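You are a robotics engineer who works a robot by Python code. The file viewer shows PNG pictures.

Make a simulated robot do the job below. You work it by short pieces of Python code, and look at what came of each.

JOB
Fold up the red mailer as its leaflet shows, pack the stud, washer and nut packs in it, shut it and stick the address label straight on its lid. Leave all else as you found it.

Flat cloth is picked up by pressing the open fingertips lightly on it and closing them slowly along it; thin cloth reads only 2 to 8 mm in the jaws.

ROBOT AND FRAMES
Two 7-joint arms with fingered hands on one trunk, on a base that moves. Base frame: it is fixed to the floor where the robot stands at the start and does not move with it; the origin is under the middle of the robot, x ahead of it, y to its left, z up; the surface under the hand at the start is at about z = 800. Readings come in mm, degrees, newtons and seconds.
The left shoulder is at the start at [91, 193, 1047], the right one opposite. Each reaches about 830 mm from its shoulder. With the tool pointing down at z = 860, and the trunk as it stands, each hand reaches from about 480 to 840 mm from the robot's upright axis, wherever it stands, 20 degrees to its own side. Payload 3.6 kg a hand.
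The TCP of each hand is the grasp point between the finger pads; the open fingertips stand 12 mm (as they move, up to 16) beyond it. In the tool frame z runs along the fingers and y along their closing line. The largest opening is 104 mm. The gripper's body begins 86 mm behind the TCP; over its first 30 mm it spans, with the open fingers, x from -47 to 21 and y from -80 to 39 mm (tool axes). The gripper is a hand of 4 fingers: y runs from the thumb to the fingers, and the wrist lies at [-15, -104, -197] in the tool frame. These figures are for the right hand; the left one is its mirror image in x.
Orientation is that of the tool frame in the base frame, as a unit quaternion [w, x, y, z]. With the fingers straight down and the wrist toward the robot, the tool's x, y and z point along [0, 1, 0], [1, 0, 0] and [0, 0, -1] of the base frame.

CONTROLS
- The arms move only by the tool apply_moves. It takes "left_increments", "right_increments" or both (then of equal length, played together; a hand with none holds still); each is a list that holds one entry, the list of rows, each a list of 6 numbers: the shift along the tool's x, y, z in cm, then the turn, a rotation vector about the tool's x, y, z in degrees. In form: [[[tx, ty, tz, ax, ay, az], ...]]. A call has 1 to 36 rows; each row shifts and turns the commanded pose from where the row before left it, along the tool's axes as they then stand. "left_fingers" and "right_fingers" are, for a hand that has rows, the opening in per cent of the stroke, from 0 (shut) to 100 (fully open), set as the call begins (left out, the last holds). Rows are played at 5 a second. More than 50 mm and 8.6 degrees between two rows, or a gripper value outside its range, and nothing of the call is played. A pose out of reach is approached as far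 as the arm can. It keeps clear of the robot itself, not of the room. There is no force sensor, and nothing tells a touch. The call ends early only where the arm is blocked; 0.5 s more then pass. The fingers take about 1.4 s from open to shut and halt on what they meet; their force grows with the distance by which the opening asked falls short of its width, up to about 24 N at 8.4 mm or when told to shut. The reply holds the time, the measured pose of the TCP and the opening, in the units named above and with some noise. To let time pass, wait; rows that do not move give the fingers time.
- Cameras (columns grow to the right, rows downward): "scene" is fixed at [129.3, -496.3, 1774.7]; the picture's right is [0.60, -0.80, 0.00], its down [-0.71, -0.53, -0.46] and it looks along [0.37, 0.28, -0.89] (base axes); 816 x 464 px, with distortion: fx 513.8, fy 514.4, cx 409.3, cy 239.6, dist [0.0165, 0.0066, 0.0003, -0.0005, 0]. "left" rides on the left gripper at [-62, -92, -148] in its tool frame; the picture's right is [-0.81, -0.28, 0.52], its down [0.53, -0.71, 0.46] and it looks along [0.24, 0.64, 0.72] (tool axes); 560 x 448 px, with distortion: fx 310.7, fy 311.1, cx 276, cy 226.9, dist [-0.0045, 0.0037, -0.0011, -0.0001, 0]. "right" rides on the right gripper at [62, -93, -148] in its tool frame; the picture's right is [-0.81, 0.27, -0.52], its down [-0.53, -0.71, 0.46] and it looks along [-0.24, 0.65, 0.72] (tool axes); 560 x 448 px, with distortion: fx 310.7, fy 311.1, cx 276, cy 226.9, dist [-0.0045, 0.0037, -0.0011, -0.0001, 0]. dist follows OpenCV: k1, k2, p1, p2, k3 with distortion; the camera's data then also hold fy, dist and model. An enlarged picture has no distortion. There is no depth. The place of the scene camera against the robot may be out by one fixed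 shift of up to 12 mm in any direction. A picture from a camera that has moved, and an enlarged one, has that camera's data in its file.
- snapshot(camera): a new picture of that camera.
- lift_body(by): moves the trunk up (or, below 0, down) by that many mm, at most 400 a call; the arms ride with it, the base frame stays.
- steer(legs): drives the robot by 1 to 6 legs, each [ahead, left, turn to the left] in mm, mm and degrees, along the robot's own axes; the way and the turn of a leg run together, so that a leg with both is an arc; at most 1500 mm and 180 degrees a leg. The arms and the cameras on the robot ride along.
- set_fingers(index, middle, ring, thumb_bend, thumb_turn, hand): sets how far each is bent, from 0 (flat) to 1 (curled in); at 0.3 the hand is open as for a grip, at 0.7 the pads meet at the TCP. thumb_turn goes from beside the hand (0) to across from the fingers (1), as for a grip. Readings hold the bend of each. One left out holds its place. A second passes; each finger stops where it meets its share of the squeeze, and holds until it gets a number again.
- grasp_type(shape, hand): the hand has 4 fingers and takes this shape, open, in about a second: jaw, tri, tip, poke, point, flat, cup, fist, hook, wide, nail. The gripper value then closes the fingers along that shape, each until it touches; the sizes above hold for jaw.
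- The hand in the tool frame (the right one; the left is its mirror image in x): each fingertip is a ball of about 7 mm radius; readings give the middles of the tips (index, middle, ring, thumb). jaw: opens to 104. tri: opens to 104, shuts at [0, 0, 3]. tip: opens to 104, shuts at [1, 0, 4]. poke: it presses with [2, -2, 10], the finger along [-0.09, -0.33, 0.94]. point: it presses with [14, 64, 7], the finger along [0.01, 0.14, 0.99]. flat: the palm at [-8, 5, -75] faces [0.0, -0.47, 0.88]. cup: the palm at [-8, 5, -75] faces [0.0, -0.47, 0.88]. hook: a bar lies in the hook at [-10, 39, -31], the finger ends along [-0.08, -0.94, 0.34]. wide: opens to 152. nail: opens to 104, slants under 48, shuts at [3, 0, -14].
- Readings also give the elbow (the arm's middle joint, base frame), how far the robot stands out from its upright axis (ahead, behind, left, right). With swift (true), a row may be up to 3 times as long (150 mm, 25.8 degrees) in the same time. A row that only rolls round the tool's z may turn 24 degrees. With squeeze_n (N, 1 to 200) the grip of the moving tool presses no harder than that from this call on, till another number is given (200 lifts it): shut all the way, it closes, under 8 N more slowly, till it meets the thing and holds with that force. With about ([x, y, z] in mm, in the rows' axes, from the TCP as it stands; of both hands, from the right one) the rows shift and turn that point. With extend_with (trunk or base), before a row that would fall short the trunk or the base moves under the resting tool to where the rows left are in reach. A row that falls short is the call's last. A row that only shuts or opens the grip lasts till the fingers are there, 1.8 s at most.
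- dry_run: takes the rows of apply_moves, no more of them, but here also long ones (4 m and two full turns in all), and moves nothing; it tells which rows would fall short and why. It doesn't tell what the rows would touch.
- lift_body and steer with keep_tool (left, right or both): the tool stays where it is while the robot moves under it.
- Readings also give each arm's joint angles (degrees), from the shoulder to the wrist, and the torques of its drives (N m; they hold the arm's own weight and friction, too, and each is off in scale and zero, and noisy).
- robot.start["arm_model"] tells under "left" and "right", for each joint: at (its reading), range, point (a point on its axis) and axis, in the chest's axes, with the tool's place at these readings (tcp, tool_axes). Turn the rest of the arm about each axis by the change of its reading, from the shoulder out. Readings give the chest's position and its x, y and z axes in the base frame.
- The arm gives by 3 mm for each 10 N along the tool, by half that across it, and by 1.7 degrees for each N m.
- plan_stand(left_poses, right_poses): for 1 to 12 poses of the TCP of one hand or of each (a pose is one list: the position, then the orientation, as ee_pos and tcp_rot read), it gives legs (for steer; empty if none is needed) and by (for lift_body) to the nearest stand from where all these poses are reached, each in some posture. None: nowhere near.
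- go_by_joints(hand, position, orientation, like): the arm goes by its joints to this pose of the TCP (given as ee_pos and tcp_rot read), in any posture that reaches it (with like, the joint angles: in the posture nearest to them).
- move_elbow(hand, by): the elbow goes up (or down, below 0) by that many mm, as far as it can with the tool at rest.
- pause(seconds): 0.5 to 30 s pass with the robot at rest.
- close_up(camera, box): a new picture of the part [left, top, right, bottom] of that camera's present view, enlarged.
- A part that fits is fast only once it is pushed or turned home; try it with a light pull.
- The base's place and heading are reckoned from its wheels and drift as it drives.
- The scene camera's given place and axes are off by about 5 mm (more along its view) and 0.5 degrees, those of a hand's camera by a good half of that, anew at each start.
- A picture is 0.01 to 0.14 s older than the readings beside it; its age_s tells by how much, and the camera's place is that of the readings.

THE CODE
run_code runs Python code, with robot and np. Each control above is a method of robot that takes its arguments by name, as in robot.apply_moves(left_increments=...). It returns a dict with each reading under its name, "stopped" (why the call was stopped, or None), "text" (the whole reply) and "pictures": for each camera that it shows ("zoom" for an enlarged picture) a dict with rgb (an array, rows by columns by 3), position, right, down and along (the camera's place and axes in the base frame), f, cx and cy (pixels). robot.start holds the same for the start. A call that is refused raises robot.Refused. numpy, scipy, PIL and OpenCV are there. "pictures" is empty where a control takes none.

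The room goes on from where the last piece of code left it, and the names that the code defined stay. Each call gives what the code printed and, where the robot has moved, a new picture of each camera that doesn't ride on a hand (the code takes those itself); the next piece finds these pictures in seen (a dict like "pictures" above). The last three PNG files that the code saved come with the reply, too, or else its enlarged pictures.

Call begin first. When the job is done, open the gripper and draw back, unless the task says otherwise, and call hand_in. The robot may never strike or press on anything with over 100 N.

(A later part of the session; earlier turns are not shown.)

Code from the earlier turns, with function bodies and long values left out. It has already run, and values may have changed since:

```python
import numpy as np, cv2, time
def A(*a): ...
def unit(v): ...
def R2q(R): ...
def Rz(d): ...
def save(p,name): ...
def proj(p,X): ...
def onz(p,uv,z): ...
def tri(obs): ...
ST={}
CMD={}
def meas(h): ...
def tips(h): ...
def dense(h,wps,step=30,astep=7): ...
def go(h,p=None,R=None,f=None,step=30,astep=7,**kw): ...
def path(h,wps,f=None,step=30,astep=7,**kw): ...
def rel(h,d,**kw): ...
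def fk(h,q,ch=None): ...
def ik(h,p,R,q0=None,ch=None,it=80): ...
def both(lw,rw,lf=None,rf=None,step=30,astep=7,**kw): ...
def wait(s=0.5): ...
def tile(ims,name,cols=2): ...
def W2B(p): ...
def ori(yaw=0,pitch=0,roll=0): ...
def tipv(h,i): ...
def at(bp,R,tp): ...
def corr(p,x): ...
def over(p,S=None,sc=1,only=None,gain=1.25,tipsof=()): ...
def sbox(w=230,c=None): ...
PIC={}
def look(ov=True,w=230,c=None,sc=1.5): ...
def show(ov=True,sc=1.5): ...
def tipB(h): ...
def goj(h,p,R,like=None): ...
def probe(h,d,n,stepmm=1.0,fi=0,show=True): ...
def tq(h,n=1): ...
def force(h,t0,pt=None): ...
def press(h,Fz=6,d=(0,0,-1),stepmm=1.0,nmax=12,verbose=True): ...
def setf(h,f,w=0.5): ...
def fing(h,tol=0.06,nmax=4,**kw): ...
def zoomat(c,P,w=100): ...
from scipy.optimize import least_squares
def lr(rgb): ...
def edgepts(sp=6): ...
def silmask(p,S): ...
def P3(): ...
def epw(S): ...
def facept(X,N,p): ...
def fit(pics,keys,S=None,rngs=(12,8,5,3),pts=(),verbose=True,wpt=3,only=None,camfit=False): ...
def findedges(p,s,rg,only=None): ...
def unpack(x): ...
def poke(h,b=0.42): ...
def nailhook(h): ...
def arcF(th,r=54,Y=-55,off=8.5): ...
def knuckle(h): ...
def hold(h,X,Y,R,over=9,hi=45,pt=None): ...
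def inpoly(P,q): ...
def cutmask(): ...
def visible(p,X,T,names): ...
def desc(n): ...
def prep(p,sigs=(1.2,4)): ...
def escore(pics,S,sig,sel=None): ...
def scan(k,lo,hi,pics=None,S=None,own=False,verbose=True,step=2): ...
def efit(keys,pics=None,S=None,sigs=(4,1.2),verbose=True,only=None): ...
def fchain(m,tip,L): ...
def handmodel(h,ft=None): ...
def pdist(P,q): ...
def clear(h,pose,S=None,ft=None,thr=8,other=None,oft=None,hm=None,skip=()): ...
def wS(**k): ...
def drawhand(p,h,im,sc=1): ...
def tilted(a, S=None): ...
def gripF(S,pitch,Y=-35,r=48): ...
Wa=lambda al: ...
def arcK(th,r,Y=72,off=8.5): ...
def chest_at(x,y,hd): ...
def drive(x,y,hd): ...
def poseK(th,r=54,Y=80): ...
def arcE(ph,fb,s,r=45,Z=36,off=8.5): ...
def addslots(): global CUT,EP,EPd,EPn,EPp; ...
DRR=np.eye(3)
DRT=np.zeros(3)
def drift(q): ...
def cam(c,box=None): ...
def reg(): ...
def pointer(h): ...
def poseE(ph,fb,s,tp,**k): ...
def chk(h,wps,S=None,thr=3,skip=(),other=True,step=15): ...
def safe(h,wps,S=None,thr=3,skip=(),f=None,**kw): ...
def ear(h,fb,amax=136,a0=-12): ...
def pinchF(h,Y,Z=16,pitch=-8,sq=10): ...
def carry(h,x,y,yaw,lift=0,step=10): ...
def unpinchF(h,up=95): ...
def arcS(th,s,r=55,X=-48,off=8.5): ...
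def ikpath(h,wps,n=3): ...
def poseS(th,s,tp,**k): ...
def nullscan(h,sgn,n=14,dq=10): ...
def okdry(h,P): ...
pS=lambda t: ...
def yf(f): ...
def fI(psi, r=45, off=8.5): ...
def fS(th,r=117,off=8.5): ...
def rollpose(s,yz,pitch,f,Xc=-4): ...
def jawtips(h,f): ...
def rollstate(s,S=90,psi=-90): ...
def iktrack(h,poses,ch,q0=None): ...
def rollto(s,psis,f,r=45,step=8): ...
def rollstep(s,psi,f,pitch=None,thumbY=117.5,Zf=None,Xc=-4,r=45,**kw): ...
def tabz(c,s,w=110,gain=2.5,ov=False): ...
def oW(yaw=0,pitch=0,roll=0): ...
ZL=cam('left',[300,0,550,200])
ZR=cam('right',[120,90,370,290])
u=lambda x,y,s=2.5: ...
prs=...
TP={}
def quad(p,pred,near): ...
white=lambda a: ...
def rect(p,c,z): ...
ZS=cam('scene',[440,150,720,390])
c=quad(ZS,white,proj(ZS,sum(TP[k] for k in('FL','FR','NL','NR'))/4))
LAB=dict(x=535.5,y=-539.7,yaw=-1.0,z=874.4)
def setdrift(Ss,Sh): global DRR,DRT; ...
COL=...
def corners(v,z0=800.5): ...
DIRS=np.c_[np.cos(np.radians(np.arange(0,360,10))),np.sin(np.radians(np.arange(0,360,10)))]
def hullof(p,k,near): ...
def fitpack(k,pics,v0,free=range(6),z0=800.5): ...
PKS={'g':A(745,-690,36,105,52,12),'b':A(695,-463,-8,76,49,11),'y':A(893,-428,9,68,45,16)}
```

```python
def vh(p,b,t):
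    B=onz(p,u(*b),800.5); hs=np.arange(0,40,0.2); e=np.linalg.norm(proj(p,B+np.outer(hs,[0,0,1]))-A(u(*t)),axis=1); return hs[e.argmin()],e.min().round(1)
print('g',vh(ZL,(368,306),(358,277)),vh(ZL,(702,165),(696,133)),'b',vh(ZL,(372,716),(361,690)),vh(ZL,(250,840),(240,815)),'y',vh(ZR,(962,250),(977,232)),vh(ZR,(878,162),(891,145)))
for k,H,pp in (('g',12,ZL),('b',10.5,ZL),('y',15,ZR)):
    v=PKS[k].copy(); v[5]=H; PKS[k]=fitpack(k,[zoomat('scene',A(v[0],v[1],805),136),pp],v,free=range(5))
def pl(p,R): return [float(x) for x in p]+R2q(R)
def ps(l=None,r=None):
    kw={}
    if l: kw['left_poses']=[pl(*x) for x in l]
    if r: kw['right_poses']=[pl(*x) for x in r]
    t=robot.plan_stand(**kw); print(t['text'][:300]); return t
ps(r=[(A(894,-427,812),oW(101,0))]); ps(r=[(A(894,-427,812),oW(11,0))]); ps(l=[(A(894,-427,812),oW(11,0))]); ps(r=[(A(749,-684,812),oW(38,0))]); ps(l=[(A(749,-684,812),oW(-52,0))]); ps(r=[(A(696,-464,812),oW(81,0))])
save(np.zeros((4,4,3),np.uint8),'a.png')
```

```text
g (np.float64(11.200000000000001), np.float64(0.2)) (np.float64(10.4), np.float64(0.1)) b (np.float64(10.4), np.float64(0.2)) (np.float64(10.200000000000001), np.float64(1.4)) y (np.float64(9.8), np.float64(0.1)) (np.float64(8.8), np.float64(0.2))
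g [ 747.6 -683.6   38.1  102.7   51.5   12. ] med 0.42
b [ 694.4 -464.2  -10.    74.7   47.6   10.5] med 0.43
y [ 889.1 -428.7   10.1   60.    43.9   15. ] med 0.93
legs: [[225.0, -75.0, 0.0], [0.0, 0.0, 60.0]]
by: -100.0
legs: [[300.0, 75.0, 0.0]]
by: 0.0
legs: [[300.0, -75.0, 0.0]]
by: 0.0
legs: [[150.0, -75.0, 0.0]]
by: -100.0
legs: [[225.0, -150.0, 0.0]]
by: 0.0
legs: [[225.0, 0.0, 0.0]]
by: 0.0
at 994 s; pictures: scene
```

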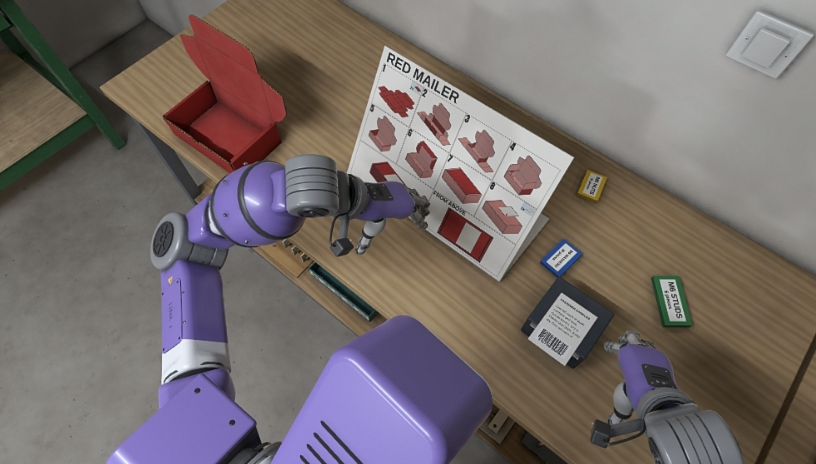

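```python
PKS['g']=A(748,-683.8,38,102.5,52,11); PKS['b']=A(694.6,-464.2,-9.5,75,48,10.4); PKS['y']=A(893,-427.6,10.8,68,44,10)
LEAF=np.array([A(582,32,800)*(1-a)*(1-b)+A(573,-392,800)*a*(1-b)+A(730,24,1066)*(1-a)*b+A(721,-397,1066)*a*b for a in np.linspace(0,1,36) for b in np.linspace(0,1,26)])
def boxd(X,lo,hi): return np.linalg.norm(np.maximum(np.maximum(A(lo)-X,X-A(hi)),0),axis=1)
def armpts(h,q,ch=None):
    p,R,pts,axs=fk(h,q,ch); w,e,s=pts[5],pts[3],pts[1]; d=unit(e-w); L=np.linalg.norm(e-w)
    P=[w+d*t for t in (0,40,80,110,140,190,240,L)]+[e+(s-e)*t for t in(0.25,0.5)]
    return np.array(P),A(55,50,62,73,66,50,50,60,55,55)
def envclear(h,pose,q,ch=None,ft=None,hm=None):
    P,r,N=hm or handmodel(h,ft); X=pose[0]+P@pose[1].T; P2,r2=armpts(h,q,ch); X=np.r_[X,P2]; r=np.r_[r,r2]; N=np.r_[N,['arm%d'%i for i in range(len(r2))]]
    o={}
    for nm,d in (('leaf',np.linalg.norm(X[:,None]-LEAF[None],axis=-1).min(1)),('disp',np.minimum(boxd(X,(510,-600,800),(620,-479,874)),boxd(X,(477,-580,872),(520,-488,875)))),('wall',983-X[:,0])):
        d=d-r; o[nm]=(int(d.min()),str(N[d.argmin()]))
    return o
GR={'g':('left',A(748,-683.8,812.5),oW(-52),62),'b':('right',A(694.6,-464.2,812.5),oW(80.5),58),'y':('right',A(893,-427.6,812.5),oW(10.8),80)}
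for k,sts in (('g',[(100,-600,0),(140,-600,0),(140,-650,0),(120,-560,-10)]),('b',[(100,-450,0),(140,-450,0),(140,-520,0),(120,-560,15),(120,-600,25)]),('y',[(140,-300,0),(150,-400,0),(140,-400,20),(140,-470,30),(160,-450,20)])):
    h,p,R,f=GR[k]
    for st in sts:
        ch=chest_at(*st); q,e,ea=ik(h,p,R,ch=ch); print(k,st,q.round(),int(e),int(ea),envclear(h,(p,R),q,ch,ft=jawtips(h,f)))
```

```text
g (100, -600, 0) [107.   8. -63.  65.  64. -66.  -2.] 0 0 {'leaf': (54, 'arm4'), 'disp': (42, 'arm3'), 'wall': (168, 'ring1')}
g (140, -600, 0) [105.  12. -64.  79.  61. -69.   7.] 0 0 {'leaf': (35, 'arm4'), 'disp': (38, 'arm4'), 'wall': (168, 'ring1')}
g (140, -650, 0) [103.  20. -62.  85.  63. -70.   4.] 0 0 {'leaf': (40, 'arm4'), 'disp': (35, 'arm4'), 'wall': (168, 'ring1')}
g (120, -560, -10) [104.  19. -62.  80.  59. -69.  11.] 0 0 {'leaf': (25, 'arm5'), 'disp': (38, 'arm4'), 'wall': (168, 'ring1')}
b (100, -450, 0) [113.  28. -75.  77.  98. -65. -37.] 0 0 {'leaf': (56, 'palm'), 'disp': (48, 'thumb0'), 'wall': (230, 'wrist')}
b (140, -450, 0) [112.  33. -76.  90.  96. -63. -29.] 0 0 {'leaf': (56, 'palm'), 'disp': (48, 'thumb0'), 'wall': (230, 'wrist')}
b (140, -520, 0) [113.  23. -78.  85.  92. -61. -23.] 0 0 {'leaf': (56, 'palm'), 'disp': (48, 'thumb0'), 'wall': (230, 'wrist')}
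b (120, -560, 15) [112.  39. -76.  92.  89. -59. -17.] 0 0 {'leaf': (56, 'palm'), 'disp': (48, 'thumb0'), 'wall': (230, 'wrist')}
b (120, -600, 25) [111.  48. -76.  97.  87. -58. -10.] 0 0 {'leaf': (56, 'palm'), 'disp': (48, 'thumb0'), 'wall': (230, 'wrist')}
y (140, -300, 0) [117.  22. -78.  54.  65. -57.  23.] 0 0 {'leaf': (38, 'arm3'), 'disp': (70, 'arm7'), 'wall': (17, 'ring1')}
y (150, -400, 0) [118.  11. -81.  51.  60. -60.  34.] 0 0 {'leaf': (51, 'wrist'), 'disp': (75, 'arm7'), 'wall': (17, 'ring1')}
y (140, -400, 20) [115.  46. -79.  76.  57. -63.  44.] 0 0 {'leaf': (51, 'wrist'), 'disp': (84, 'arm7'), 'wall': (17, 'ring1')}
y (140, -470, 30) [114.  53. -79.  81.  55. -66.  52.] 0 0 {'leaf': (51, 'wrist'), 'disp': (93, 'arm4'), 'wall': (17, 'ring1')}
y (160, -450, 20) [116.  41. -80.  79.  54. -67.  51.] 0 0 {'leaf': (51, 'wrist'), 'disp': (91, 'arm6'), 'wall': (17, 'ring1')}
at 994 s; pictures: none, as the robot has not moved
```

```python
both([(A(420,-250,1070),oW(-50,-30))],[(A(420,-640,1060),oW(-15,-10))])
PIC['l']=cam('left'); PIC['r']=cam('right'); show(False)
```

```text
left: p=[ 420.  -247.9 1069.6] err=[ 0.   2.1 -0.4] aerr=0.4 w=103.2 q=[ 91.  71. -19. 121. 105. -61.  -3.] t=997.6
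right: p=[ 418.9 -640.  1060.3] err=[-1.1  0.   0.3] aerr=0.3 w=96.7 q=[ 144.   57.  -68.  129.   73. -109.   78.] t=997.6
at 998 s; pictures: scene, a.png, b.png
```

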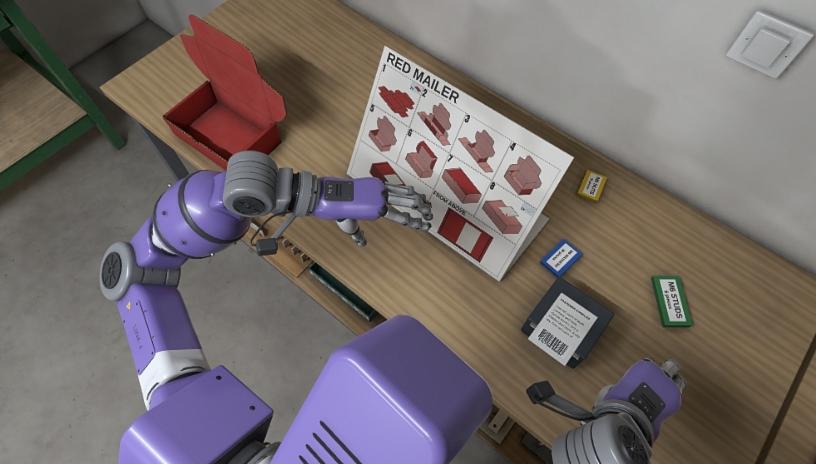

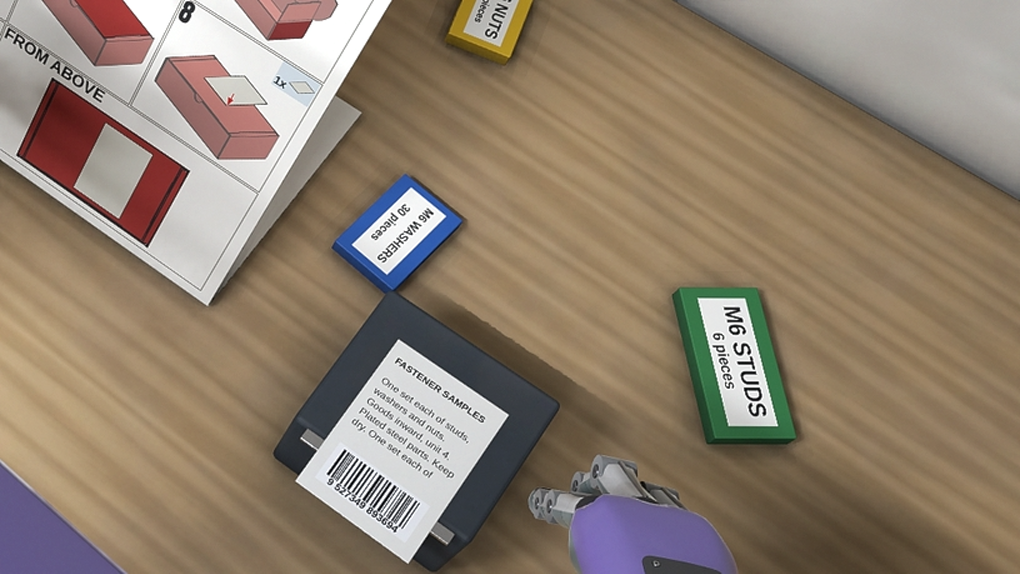

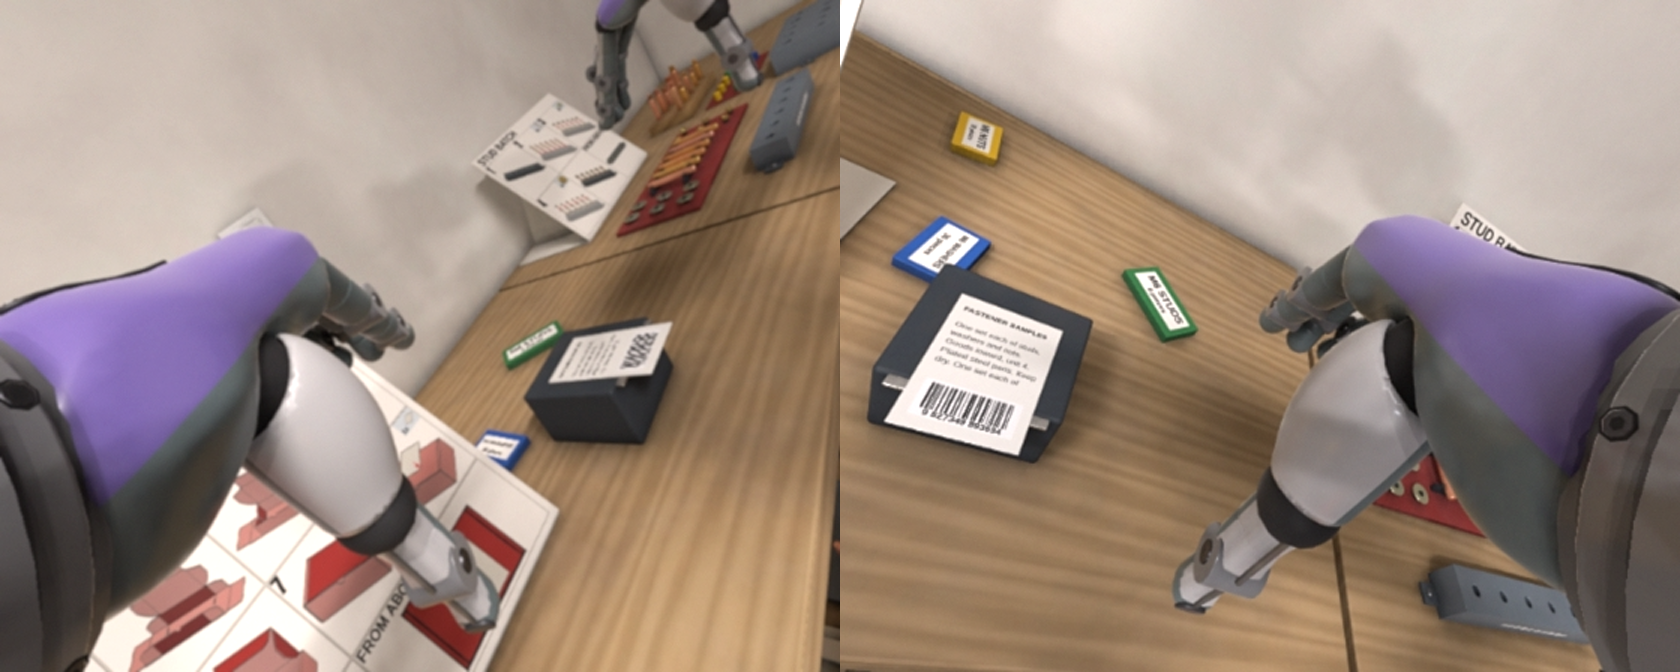

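```python
both([(A(430,-280,1040),oW(-45,0))],[(A(430,-660,1040),oW(25,0))])
drive(-60,-650,0); drive(100,-650,0)
h,p,R,f=GR['g']
def envpath(h,wps,f=None,step=40):
    P=dense(h,wps,step,10); q=A(ST[h+'_joint angles']); hm=handmodel(h,None if f is None else jawtips(h,f)); o={}; oth='left' if h=='right' else 'right'
    Po,ro,No=handmodel(oth); a,Ro=meas(oth); Xo=a+Po@Ro.T; P2,r2=armpts(oth,ST[oth+'_joint angles']); Xo=np.r_[Xo,P2]; ro=np.r_[ro,r2]
    for i,w in enumerate(P):
        q,e,ea=ik(h,w[0],w[1],q0=q); c=envclear(h,w,q,hm=hm)
        P2,r2=armpts(h,q); X=np.r_[w[0]+hm[0]@w[1].T,P2]; r=np.r_[hm[1],r2]
        c['other']=(int((np.linalg.norm(X[:,None]-Xo[None],axis=-1)-r[:,None]-ro[None]).min()),'')
        for k,v in c.items():
            if k not in o or v[0]<o[k][0]: o[k]=(*v,i)
    print(h,len(P),o); return min(v[0] for v in o.values())
W=[(A(690,-640,960),R),(p+A(0,0,60),R)]
if envpath(h,W+[(p,R)],f)>15: path(h,W,f=f+6)
look(ov=False,w=250,c=A(740,-620,810))
```

```text
left: p=[ 430.3 -278.1 1039.5] err=[ 0.3  1.9 -0.5] aerr=0.2 w=103.2 q=[118.  50. -42. 111.  92. -96.  14.] t=1002.2
right: p=[ 430.3 -659.5 1041.1] err=[0.3 0.5 1.1] aerr=0.2 w=96.7 q=[134.  66. -61. 115.  92. -88.  26.] t=1002.2
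drive None [] [-59.1, -652.4, 0.0] [564.0, 288.0, 496.0, 541.0]
drive None [] [104.4, -649.4, 0.3] [565.0, 288.0, 496.0, 541.0]
left 10 {'leaf': (58, 'arm4', 9), 'disp': (41, 'arm3', 9), 'wall': (168, 'ring1', 7), 'other': (162, '', 5)}
left: p=[ 746.7 -684.9  871.1] err=[-1.3 -1.1 -1.4] aerr=0.3 w=72.1 q=[111.  15. -60.  72.  69. -73.  -2.] t=1010.3
at 1011 s; pictures: scene, a.png, b.png
```

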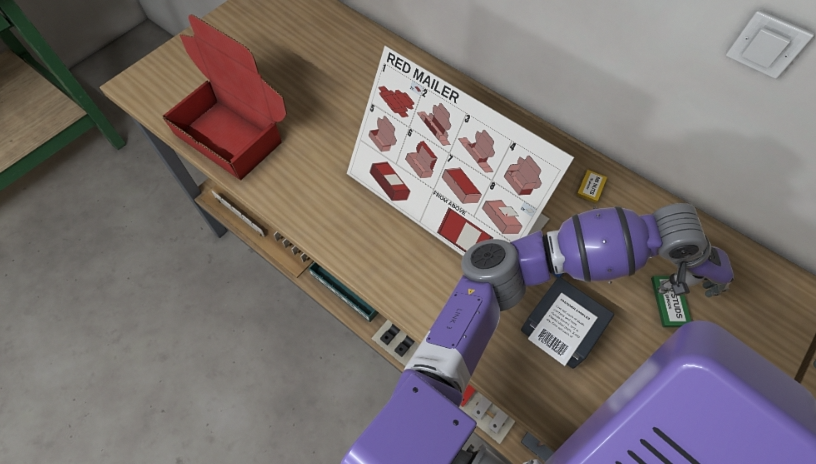

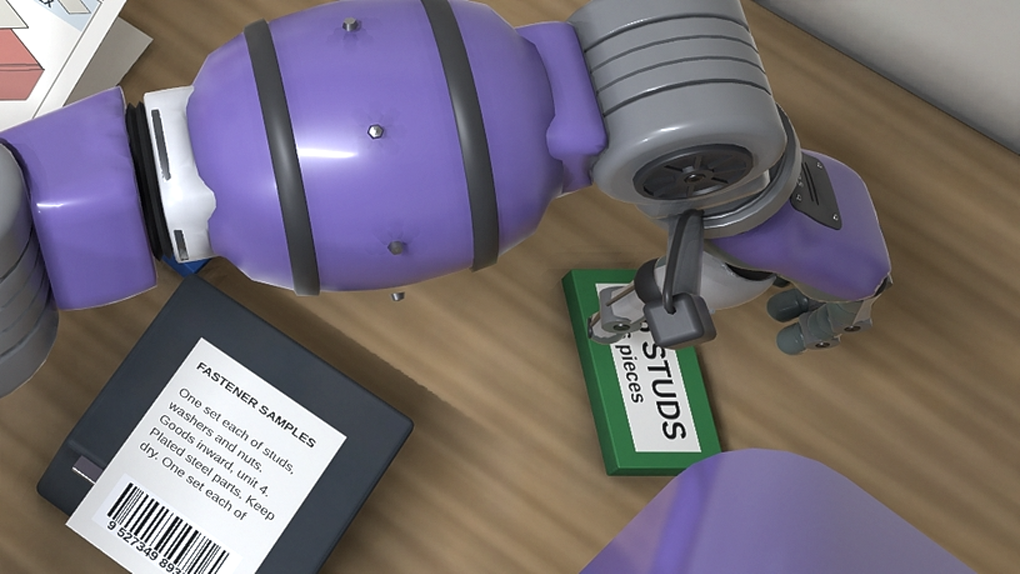

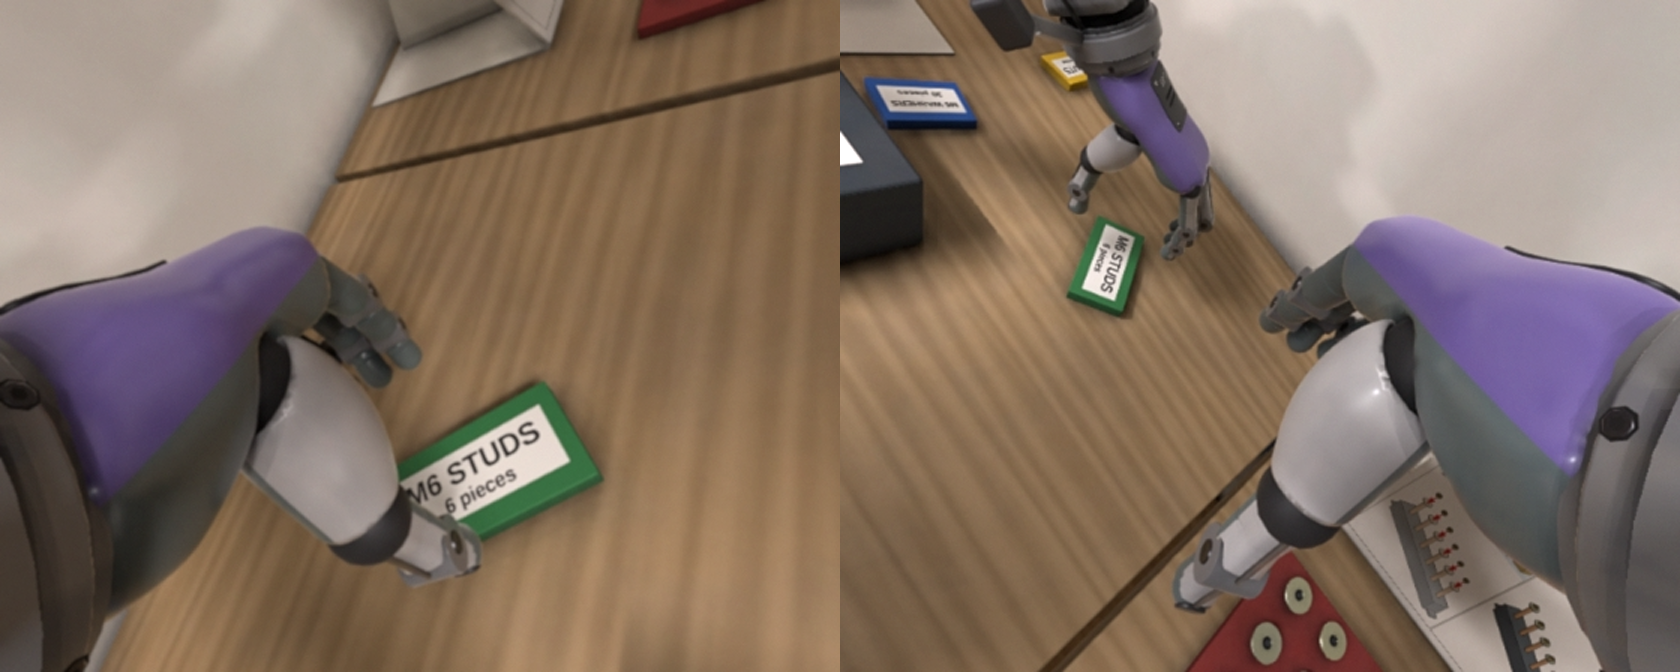

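```python
v=fitpack('g',[zoomat('right',A(748,-684,805),120)],PKS['g'],free=range(3))
C=corners(v); print('left cam check',(proj(PIC['l'],C[[1,3]])*1.5).round(),onz(PIC['l'],u(544,382,1.5),811.5).round(1),onz(PIC['l'],u(603,475,1.5),811.5).round(1),C[[1,3]].round(1))
def pick(h,v,yaw,f,roll=0,sq=12,zt=800.5,off=(0,0)):
    R=oW(yaw,0,roll); p=A(v[0],v[1],0)+R@A(off[0],off[1],0); p[2]=zt+11
    go(h,p+A(0,0,22),R,f=f,step=15,quiet=True); t0=tq(h)
    go(h,p+A(0,0,2),R,step=5,quiet=True); print('tips z',tips(h)[:,2].round(1),force(h,t0).round(1))
    e=tips(h)[[0,1,3],2].min()-(zt+7.5)
    if e>0.5: go(h,CMD[h][0]-A(0,0,e),R,quiet=True); print('tips z',tips(h)[:,2].round(1),force(h,t0).round(1))
    go(h,None,None,f=0,squeeze_n=sq,quiet=True); wait(1.0); print('w',ST[h+'_grip_width'],'tips z',tips(h)[:,2].round(1),ST[h+'_fingertips'])
pick('left',v,v[2]-90,66,off=(-3,0))
rel('left',(0,0,30),step=8); print(ST['left_grip_width'])
look(ov=False,w=200,c=A(740,-660,810))
```

```text
g [ 749.6 -684.9   38.3  102.5   52.    11. ] med 0.29
left cam check [[544. 375.]
 [599. 468.]] [ 725.  -733.5  811.5] [ 691.5 -693.7  811.5] [[ 725.5 -737.1  811.5]
 [ 693.2 -696.3  811.5]]
tips z [807.8 809.5 814.1 810.9] [ 0.3 -0.4  0.1]
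w 46.0 tips z [809.3 810.3 813.2 809.3] [[-6.0, 28.5, 3.7], [11.2, 28.8, 2.6], [27.6, 28.4, -0.3], [-0.7, -33.0, 3.7]]
left: p=[ 745.9 -687.1  844.4] err=[-1.32 -0.33  0.9 ] aerr=0.3 w=45.8 q=[108.  14. -60.  73.  66. -71.  -2.] t=1021.7
45.8
at 1023 s; pictures: scene, a.png, b.png
```

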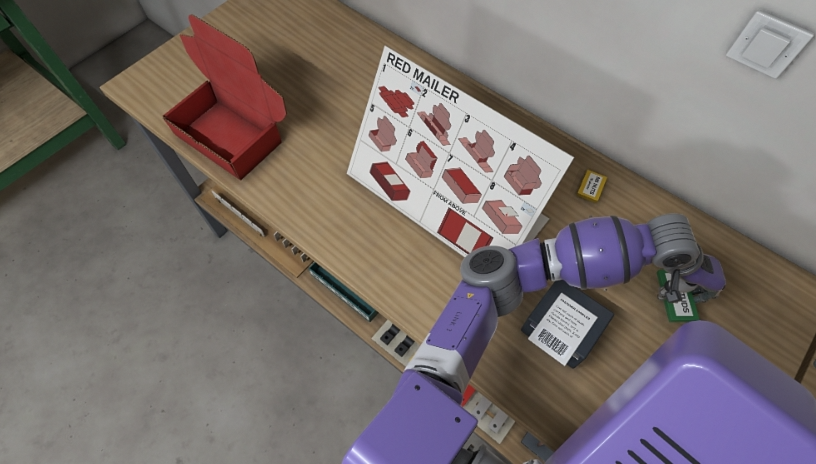

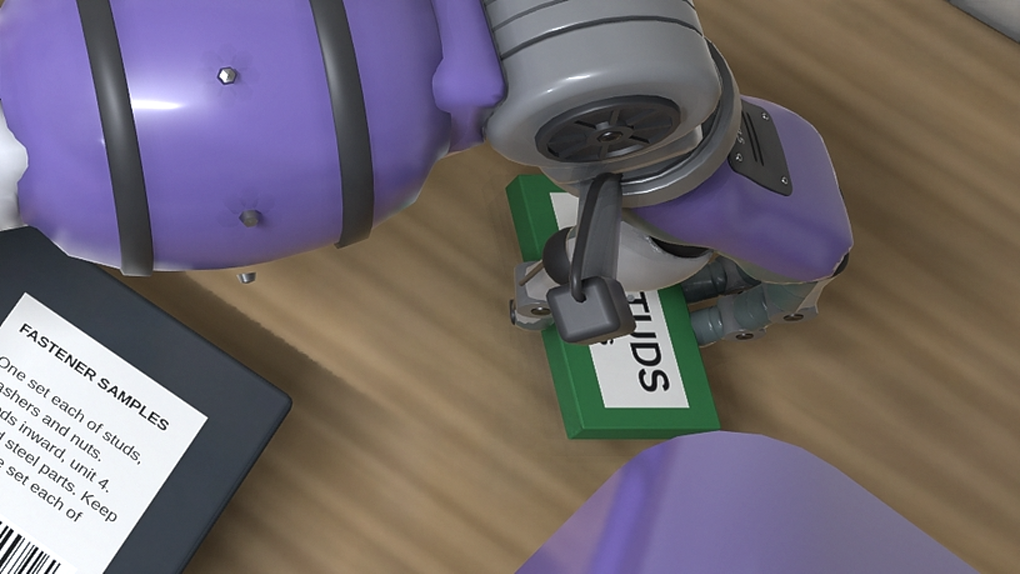

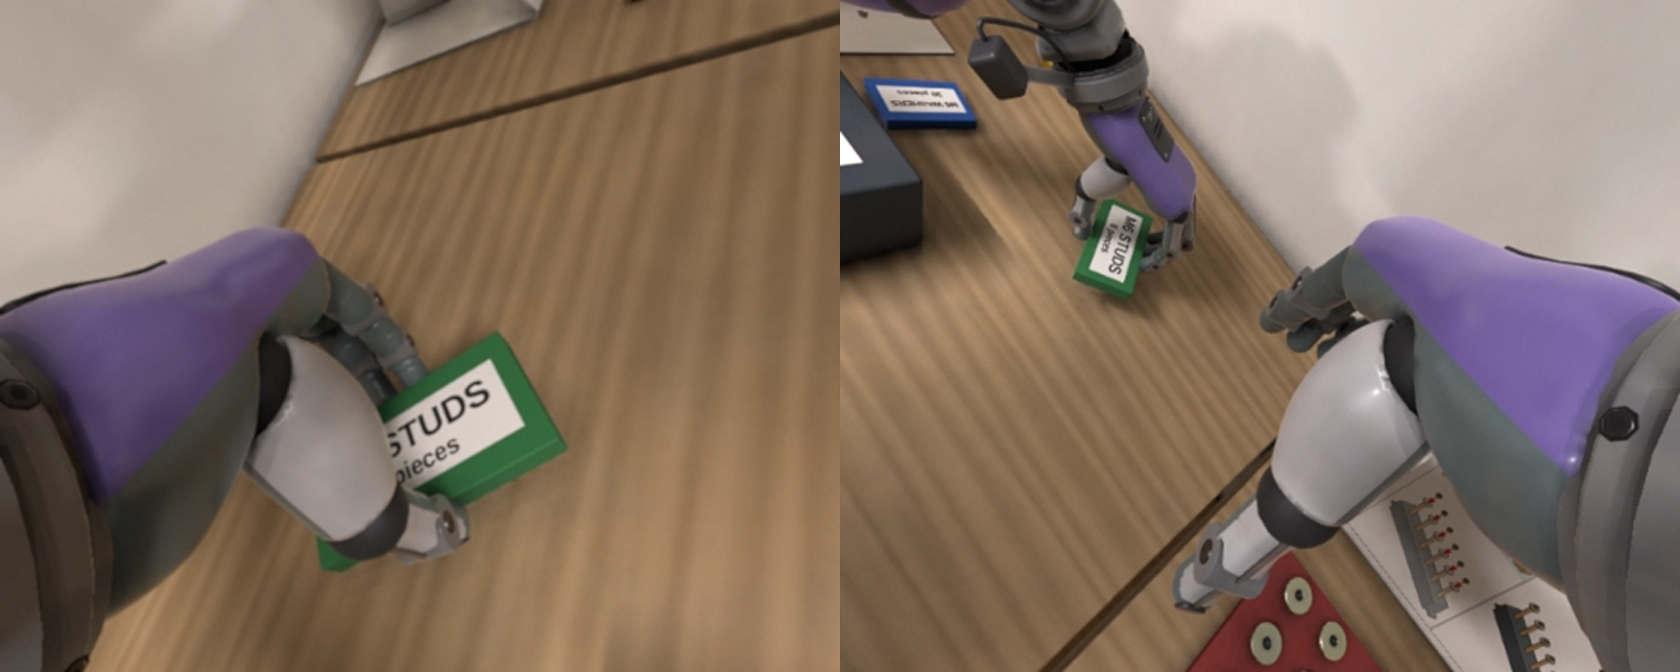

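```python
def creep(h,t=5,box=(180,180,420,372)):
    a=cam(h,box); wait(t); b=cam(h,box)
    g=lambda p:cv2.cvtColor(p['rgb'],cv2.COLOR_RGB2GRAY)
    fl=cv2.calcOpticalFlowFarneback(g(a),g(b),None,0.5,3,25,3,5,1.2,0); m=white(a['rgb'].astype(float)*1.1)
    print('flow on white',np.median(fl[m],0),np.percentile(np.linalg.norm(fl[m],axis=1),90),ST[h+'_grip_width']); return a,b
a,b=creep('left'); 
tile([a,b,zoomat('right',meas('left')[0],100)],'c.png',cols=3)
```

```text
flow on white [0.   1.58] 2.3799362 46.1
at 1031 s; pictures: scene, c.png
```

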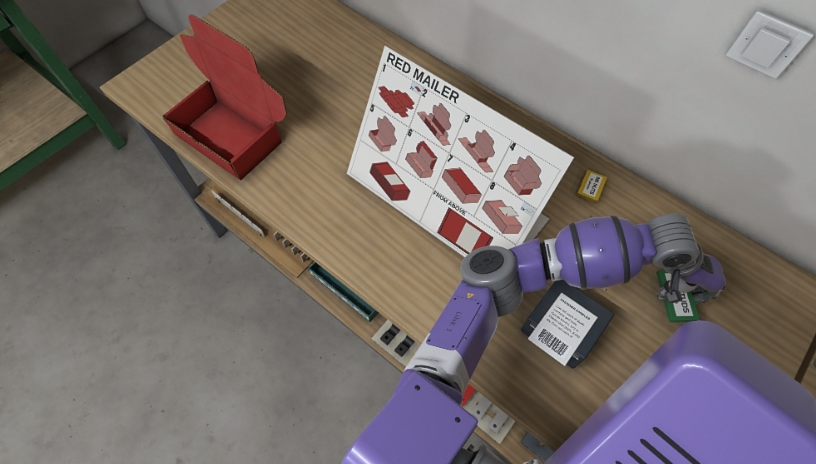

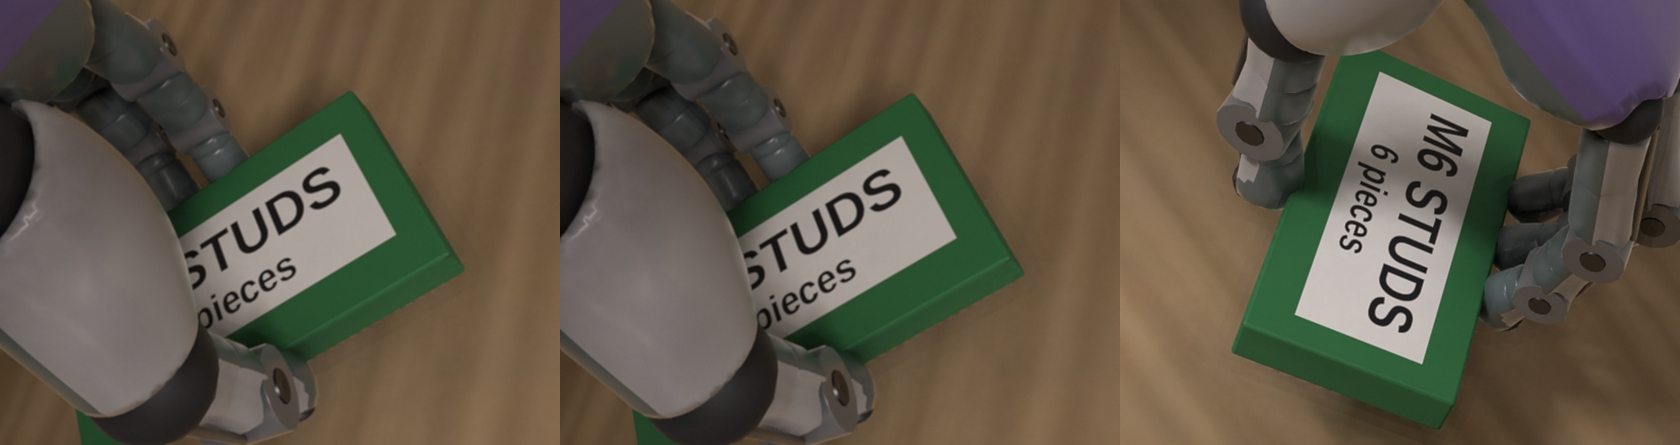

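```python
a2,b2=creep('left',10); print(ST['left_fingertips'])
a3,b3=creep('left',10); print(ST['left_fingertips'])
tile([a,b3,zoomat('right',meas('left')[0],100)],'c.png',cols=3)
```

```text
flow on white [0.06 1.26] 2.2234578 45.5
[[-6.2, 28.0, 4.7], [9.9, 29.1, 3.3], [26.7, 29.3, -0.1], [0.6, -33.9, 3.2]]
flow on white [0.36 0.32] 1.3854356 44.9
[[-6.2, 28.0, 4.7], [11.5, 27.8, 2.9], [27.6, 28.1, 0.2], [-0.2, -34.1, 2.5]]
at 1056 s; pictures: scene, c.png
```

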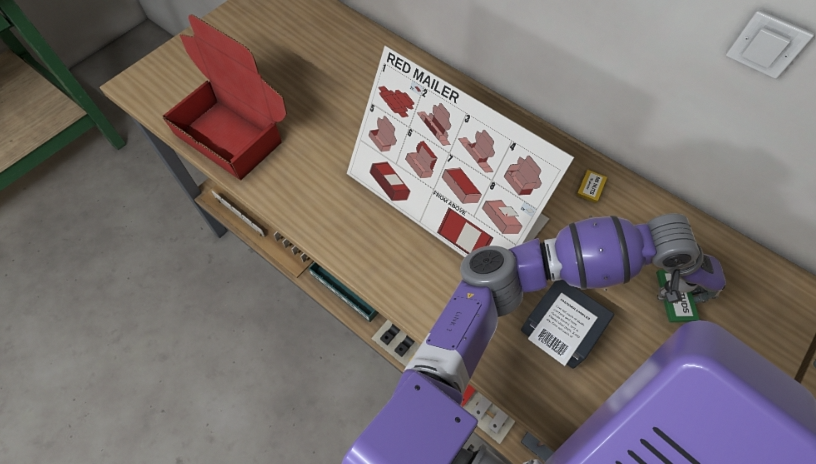

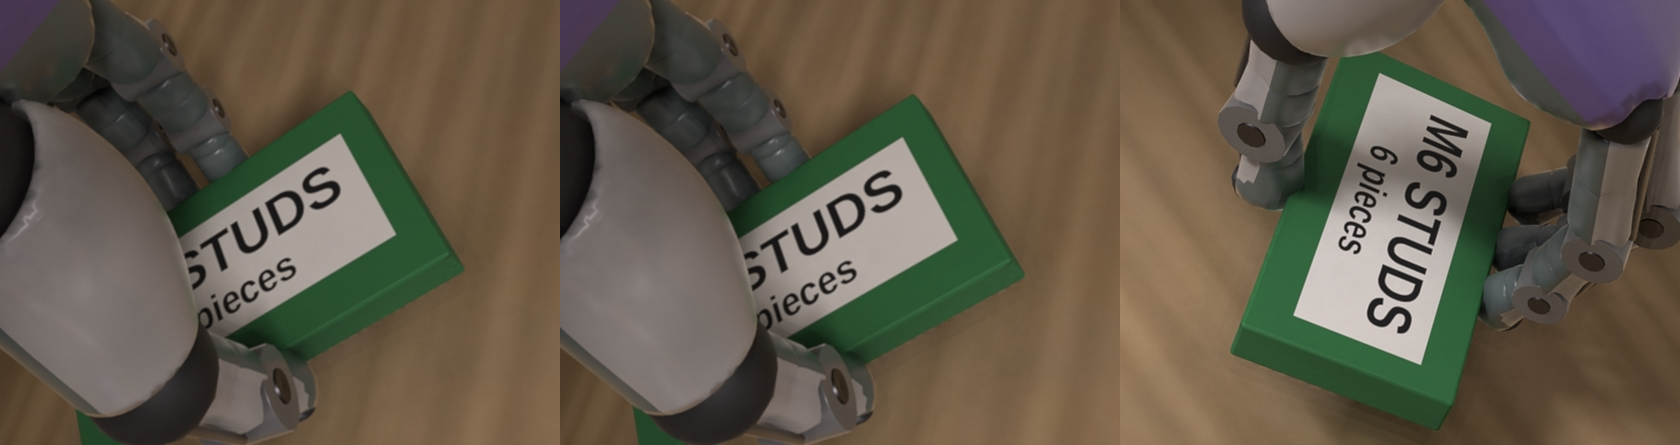

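```python
GOFF={'g':dict(h='left',zrel=meas('left')[0][2]-30-800.5)}; print(GOFF)
W=[(CMD['left'][0]+A(-20,0,130),None),(A(640,-560,1040),oW(-50)),(A(560,-400,1050),oW(-50))]
if envpath('left',W)>15: path('left',W,step=20)
drive(100,-490,0)
h,p,R,f=GR['b']
W=[(A(680,-600,980),oW(70)),(p+A(0,-35,110),R),(p+A(0,0,55),R)]
if envpath(h,W+[(p,R)],f+6)>15: path(h,W,f=f+6,step=20)
look(ov=False,w=250,c=A(690,-480,810))
```

```text
{'g': {'h': 'left', 'zrel': np.float64(13.899999999999977)}}
left 14 {'leaf': (73, 'arm4', 0), 'disp': (73, 'arm7', 0), 'wall': (177, 'ring1', 0), 'other': (142, '', 3)}
left: p=[ 559.  -400.4 1050. ] err=[-1.  -0.4  0. ] aerr=0.4 w=44.9 q=[113.  63. -32. 109. 103. -99.  -1.] t=1063.6
drive None [] [98.7, -488.9, 0.1] [564.0, 288.0, 540.0, 541.0]
right 12 {'leaf': (36, 'palm', 9), 'disp': (48, 'thumb0', 11), 'wall': (230, 'wrist', 7), 'other': (207, '', 9)}
right: p=[ 694.8 -464.9  866.8] err=[ 0.2 -0.7 -0.7] aerr=0.0 w=66.4 q=[115.  21. -69.  74.  95. -72. -32.] t=1071.5
at 1072 s; pictures: scene, a.png, b.png
```

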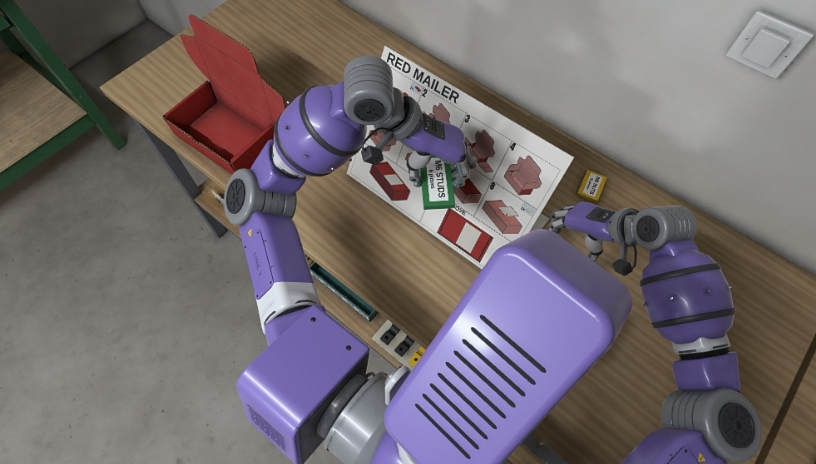

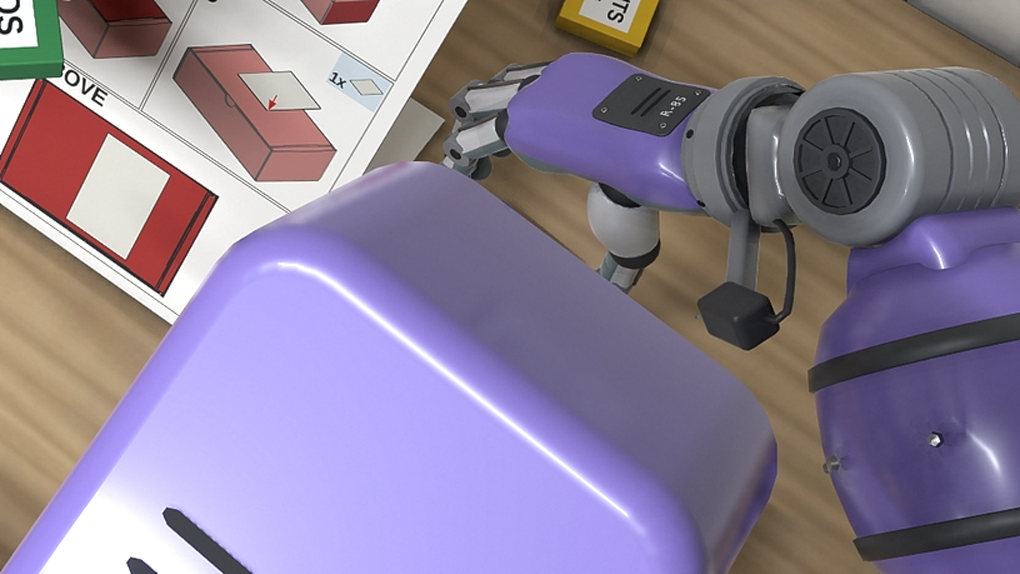

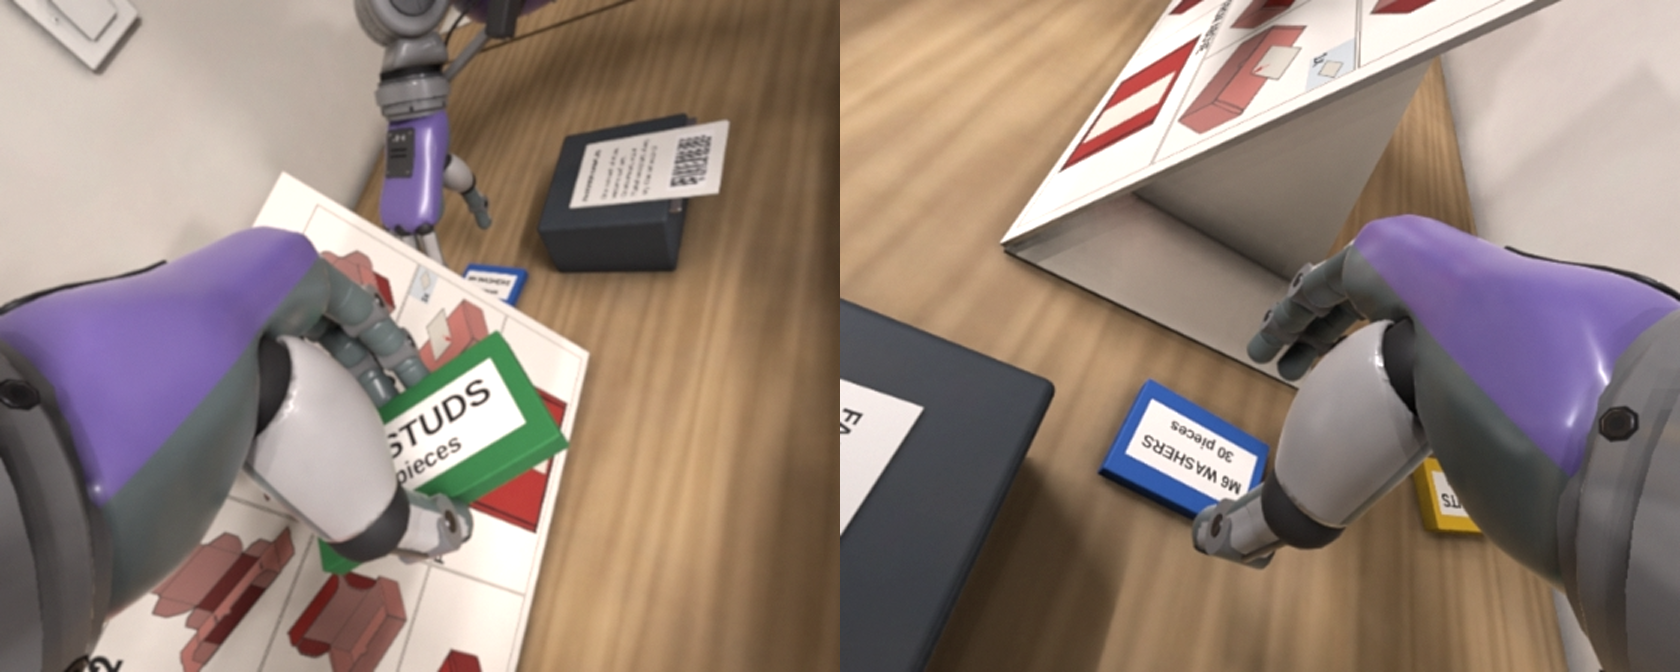

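```python
c1=onz(PIC['r'],u(308,381,1.5),811); c2=onz(PIC['r'],u(266,464,1.5),811); c3=onz(PIC['r'],u(430,446,1.5),811); print(c1,c2,c3,corners(PKS['b'])[1::2])
v=PKS['b'].copy(); d=((c1-corners(v)[3])+(c2-corners(v)[1]))/2; print(d); v[:2]+=d[:2]
if np.abs(d).max()<8:
    pick('right',v,v[2]+90,62,roll=0,zt=799.5,off=(3,0))
    GOFF['b']=dict(h='right',zrel=meas('right')[0][2]-800.5)
    rel('right',(0,0,30),step=8); print(ST['right_grip_width'])
    a,b=creep('right',5,(140,180,380,372)); tile([a,b],'c.png')
```

```text
[ 662.41 -431.94  811.  ] [ 655.92 -477.92  811.  ] [ 737.28 -440.68  811.  ] [[ 653.65 -481.68  810.9 ]
 [ 661.58 -434.34  810.9 ]
 [ 727.62 -494.06  810.9 ]
 [ 735.55 -446.72  810.9 ]]
[1.55 3.08 0.1 ]
tips z [807.2 807.4 810.1 808.1] [-0.1  0.2  1.7]
w 44.9 tips z [807.6 808.2 812.  808.3] [[5.5, 27.7, 3.9], [-10.8, 29.3, 3.3], [-27.5, 28.5, -0.5], [-0.1, -32.0, 3.0]]
right: p=[ 693.6 -461.2  840.5] err=[ 0.41 -0.58 -2.  ] aerr=0.1 w=44.6 q=[113.  21. -70.  74.  94. -69. -33.] t=1076.7
44.6
flow on white [0.03 2.54] 5.575516 42.1
at 1082 s; pictures: scene, c.png
```

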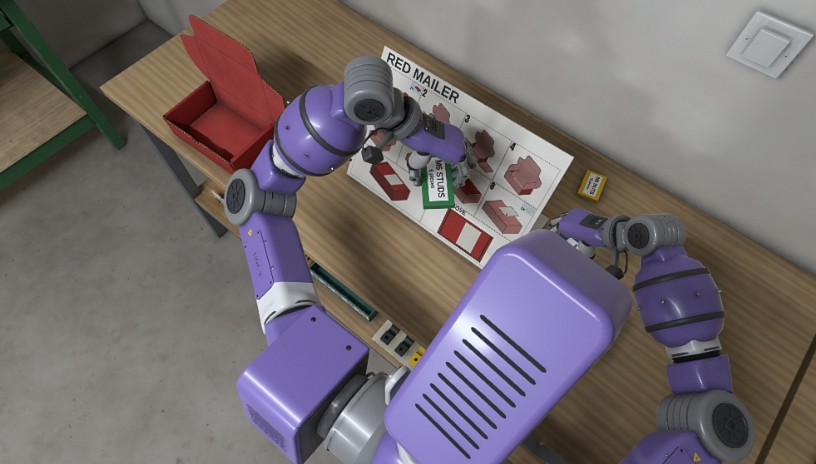

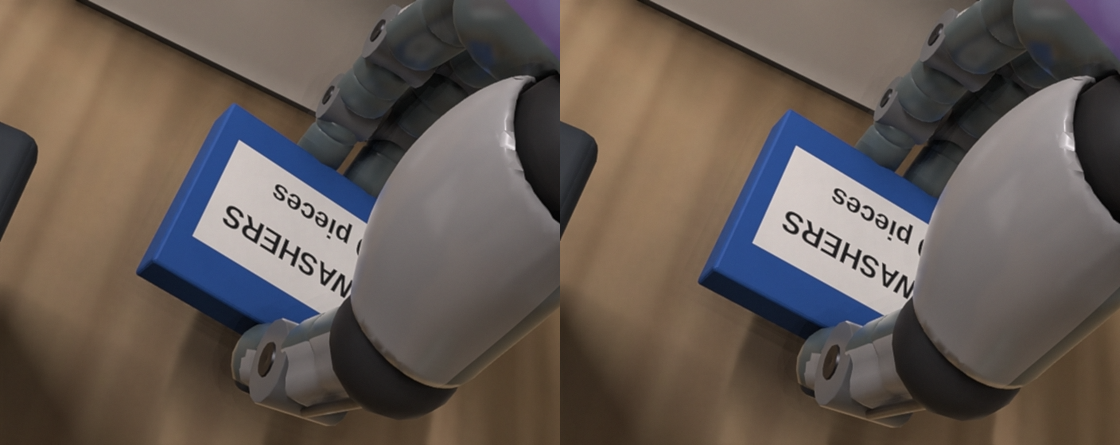

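```python
a2,b2=creep('right',8,(140,180,380,372)); print(ST['right_fingertips'])
a3,b3=creep('right',8,(140,180,380,372)); print(ST['right_fingertips'])
tile([a,b2,b3],'c.png',cols=3)
```

```text
flow on white [-0.75 -0.38] 1.0823507 42.1
[[6.3, 26.4, 4.9], [-10.9, 28.3, 3.8], [-26.8, 29.6, -0.2], [0.5, -32.1, 2.1]]
flow on white [-0.67 -0.31] 1.1778079 42.0
[[6.3, 26.4, 4.9], [-9.5, 28.3, 3.2], [-27.4, 27.9, 0.0], [0.5, -32.1, 2.1]]
at 1098 s; pictures: scene, c.png
```

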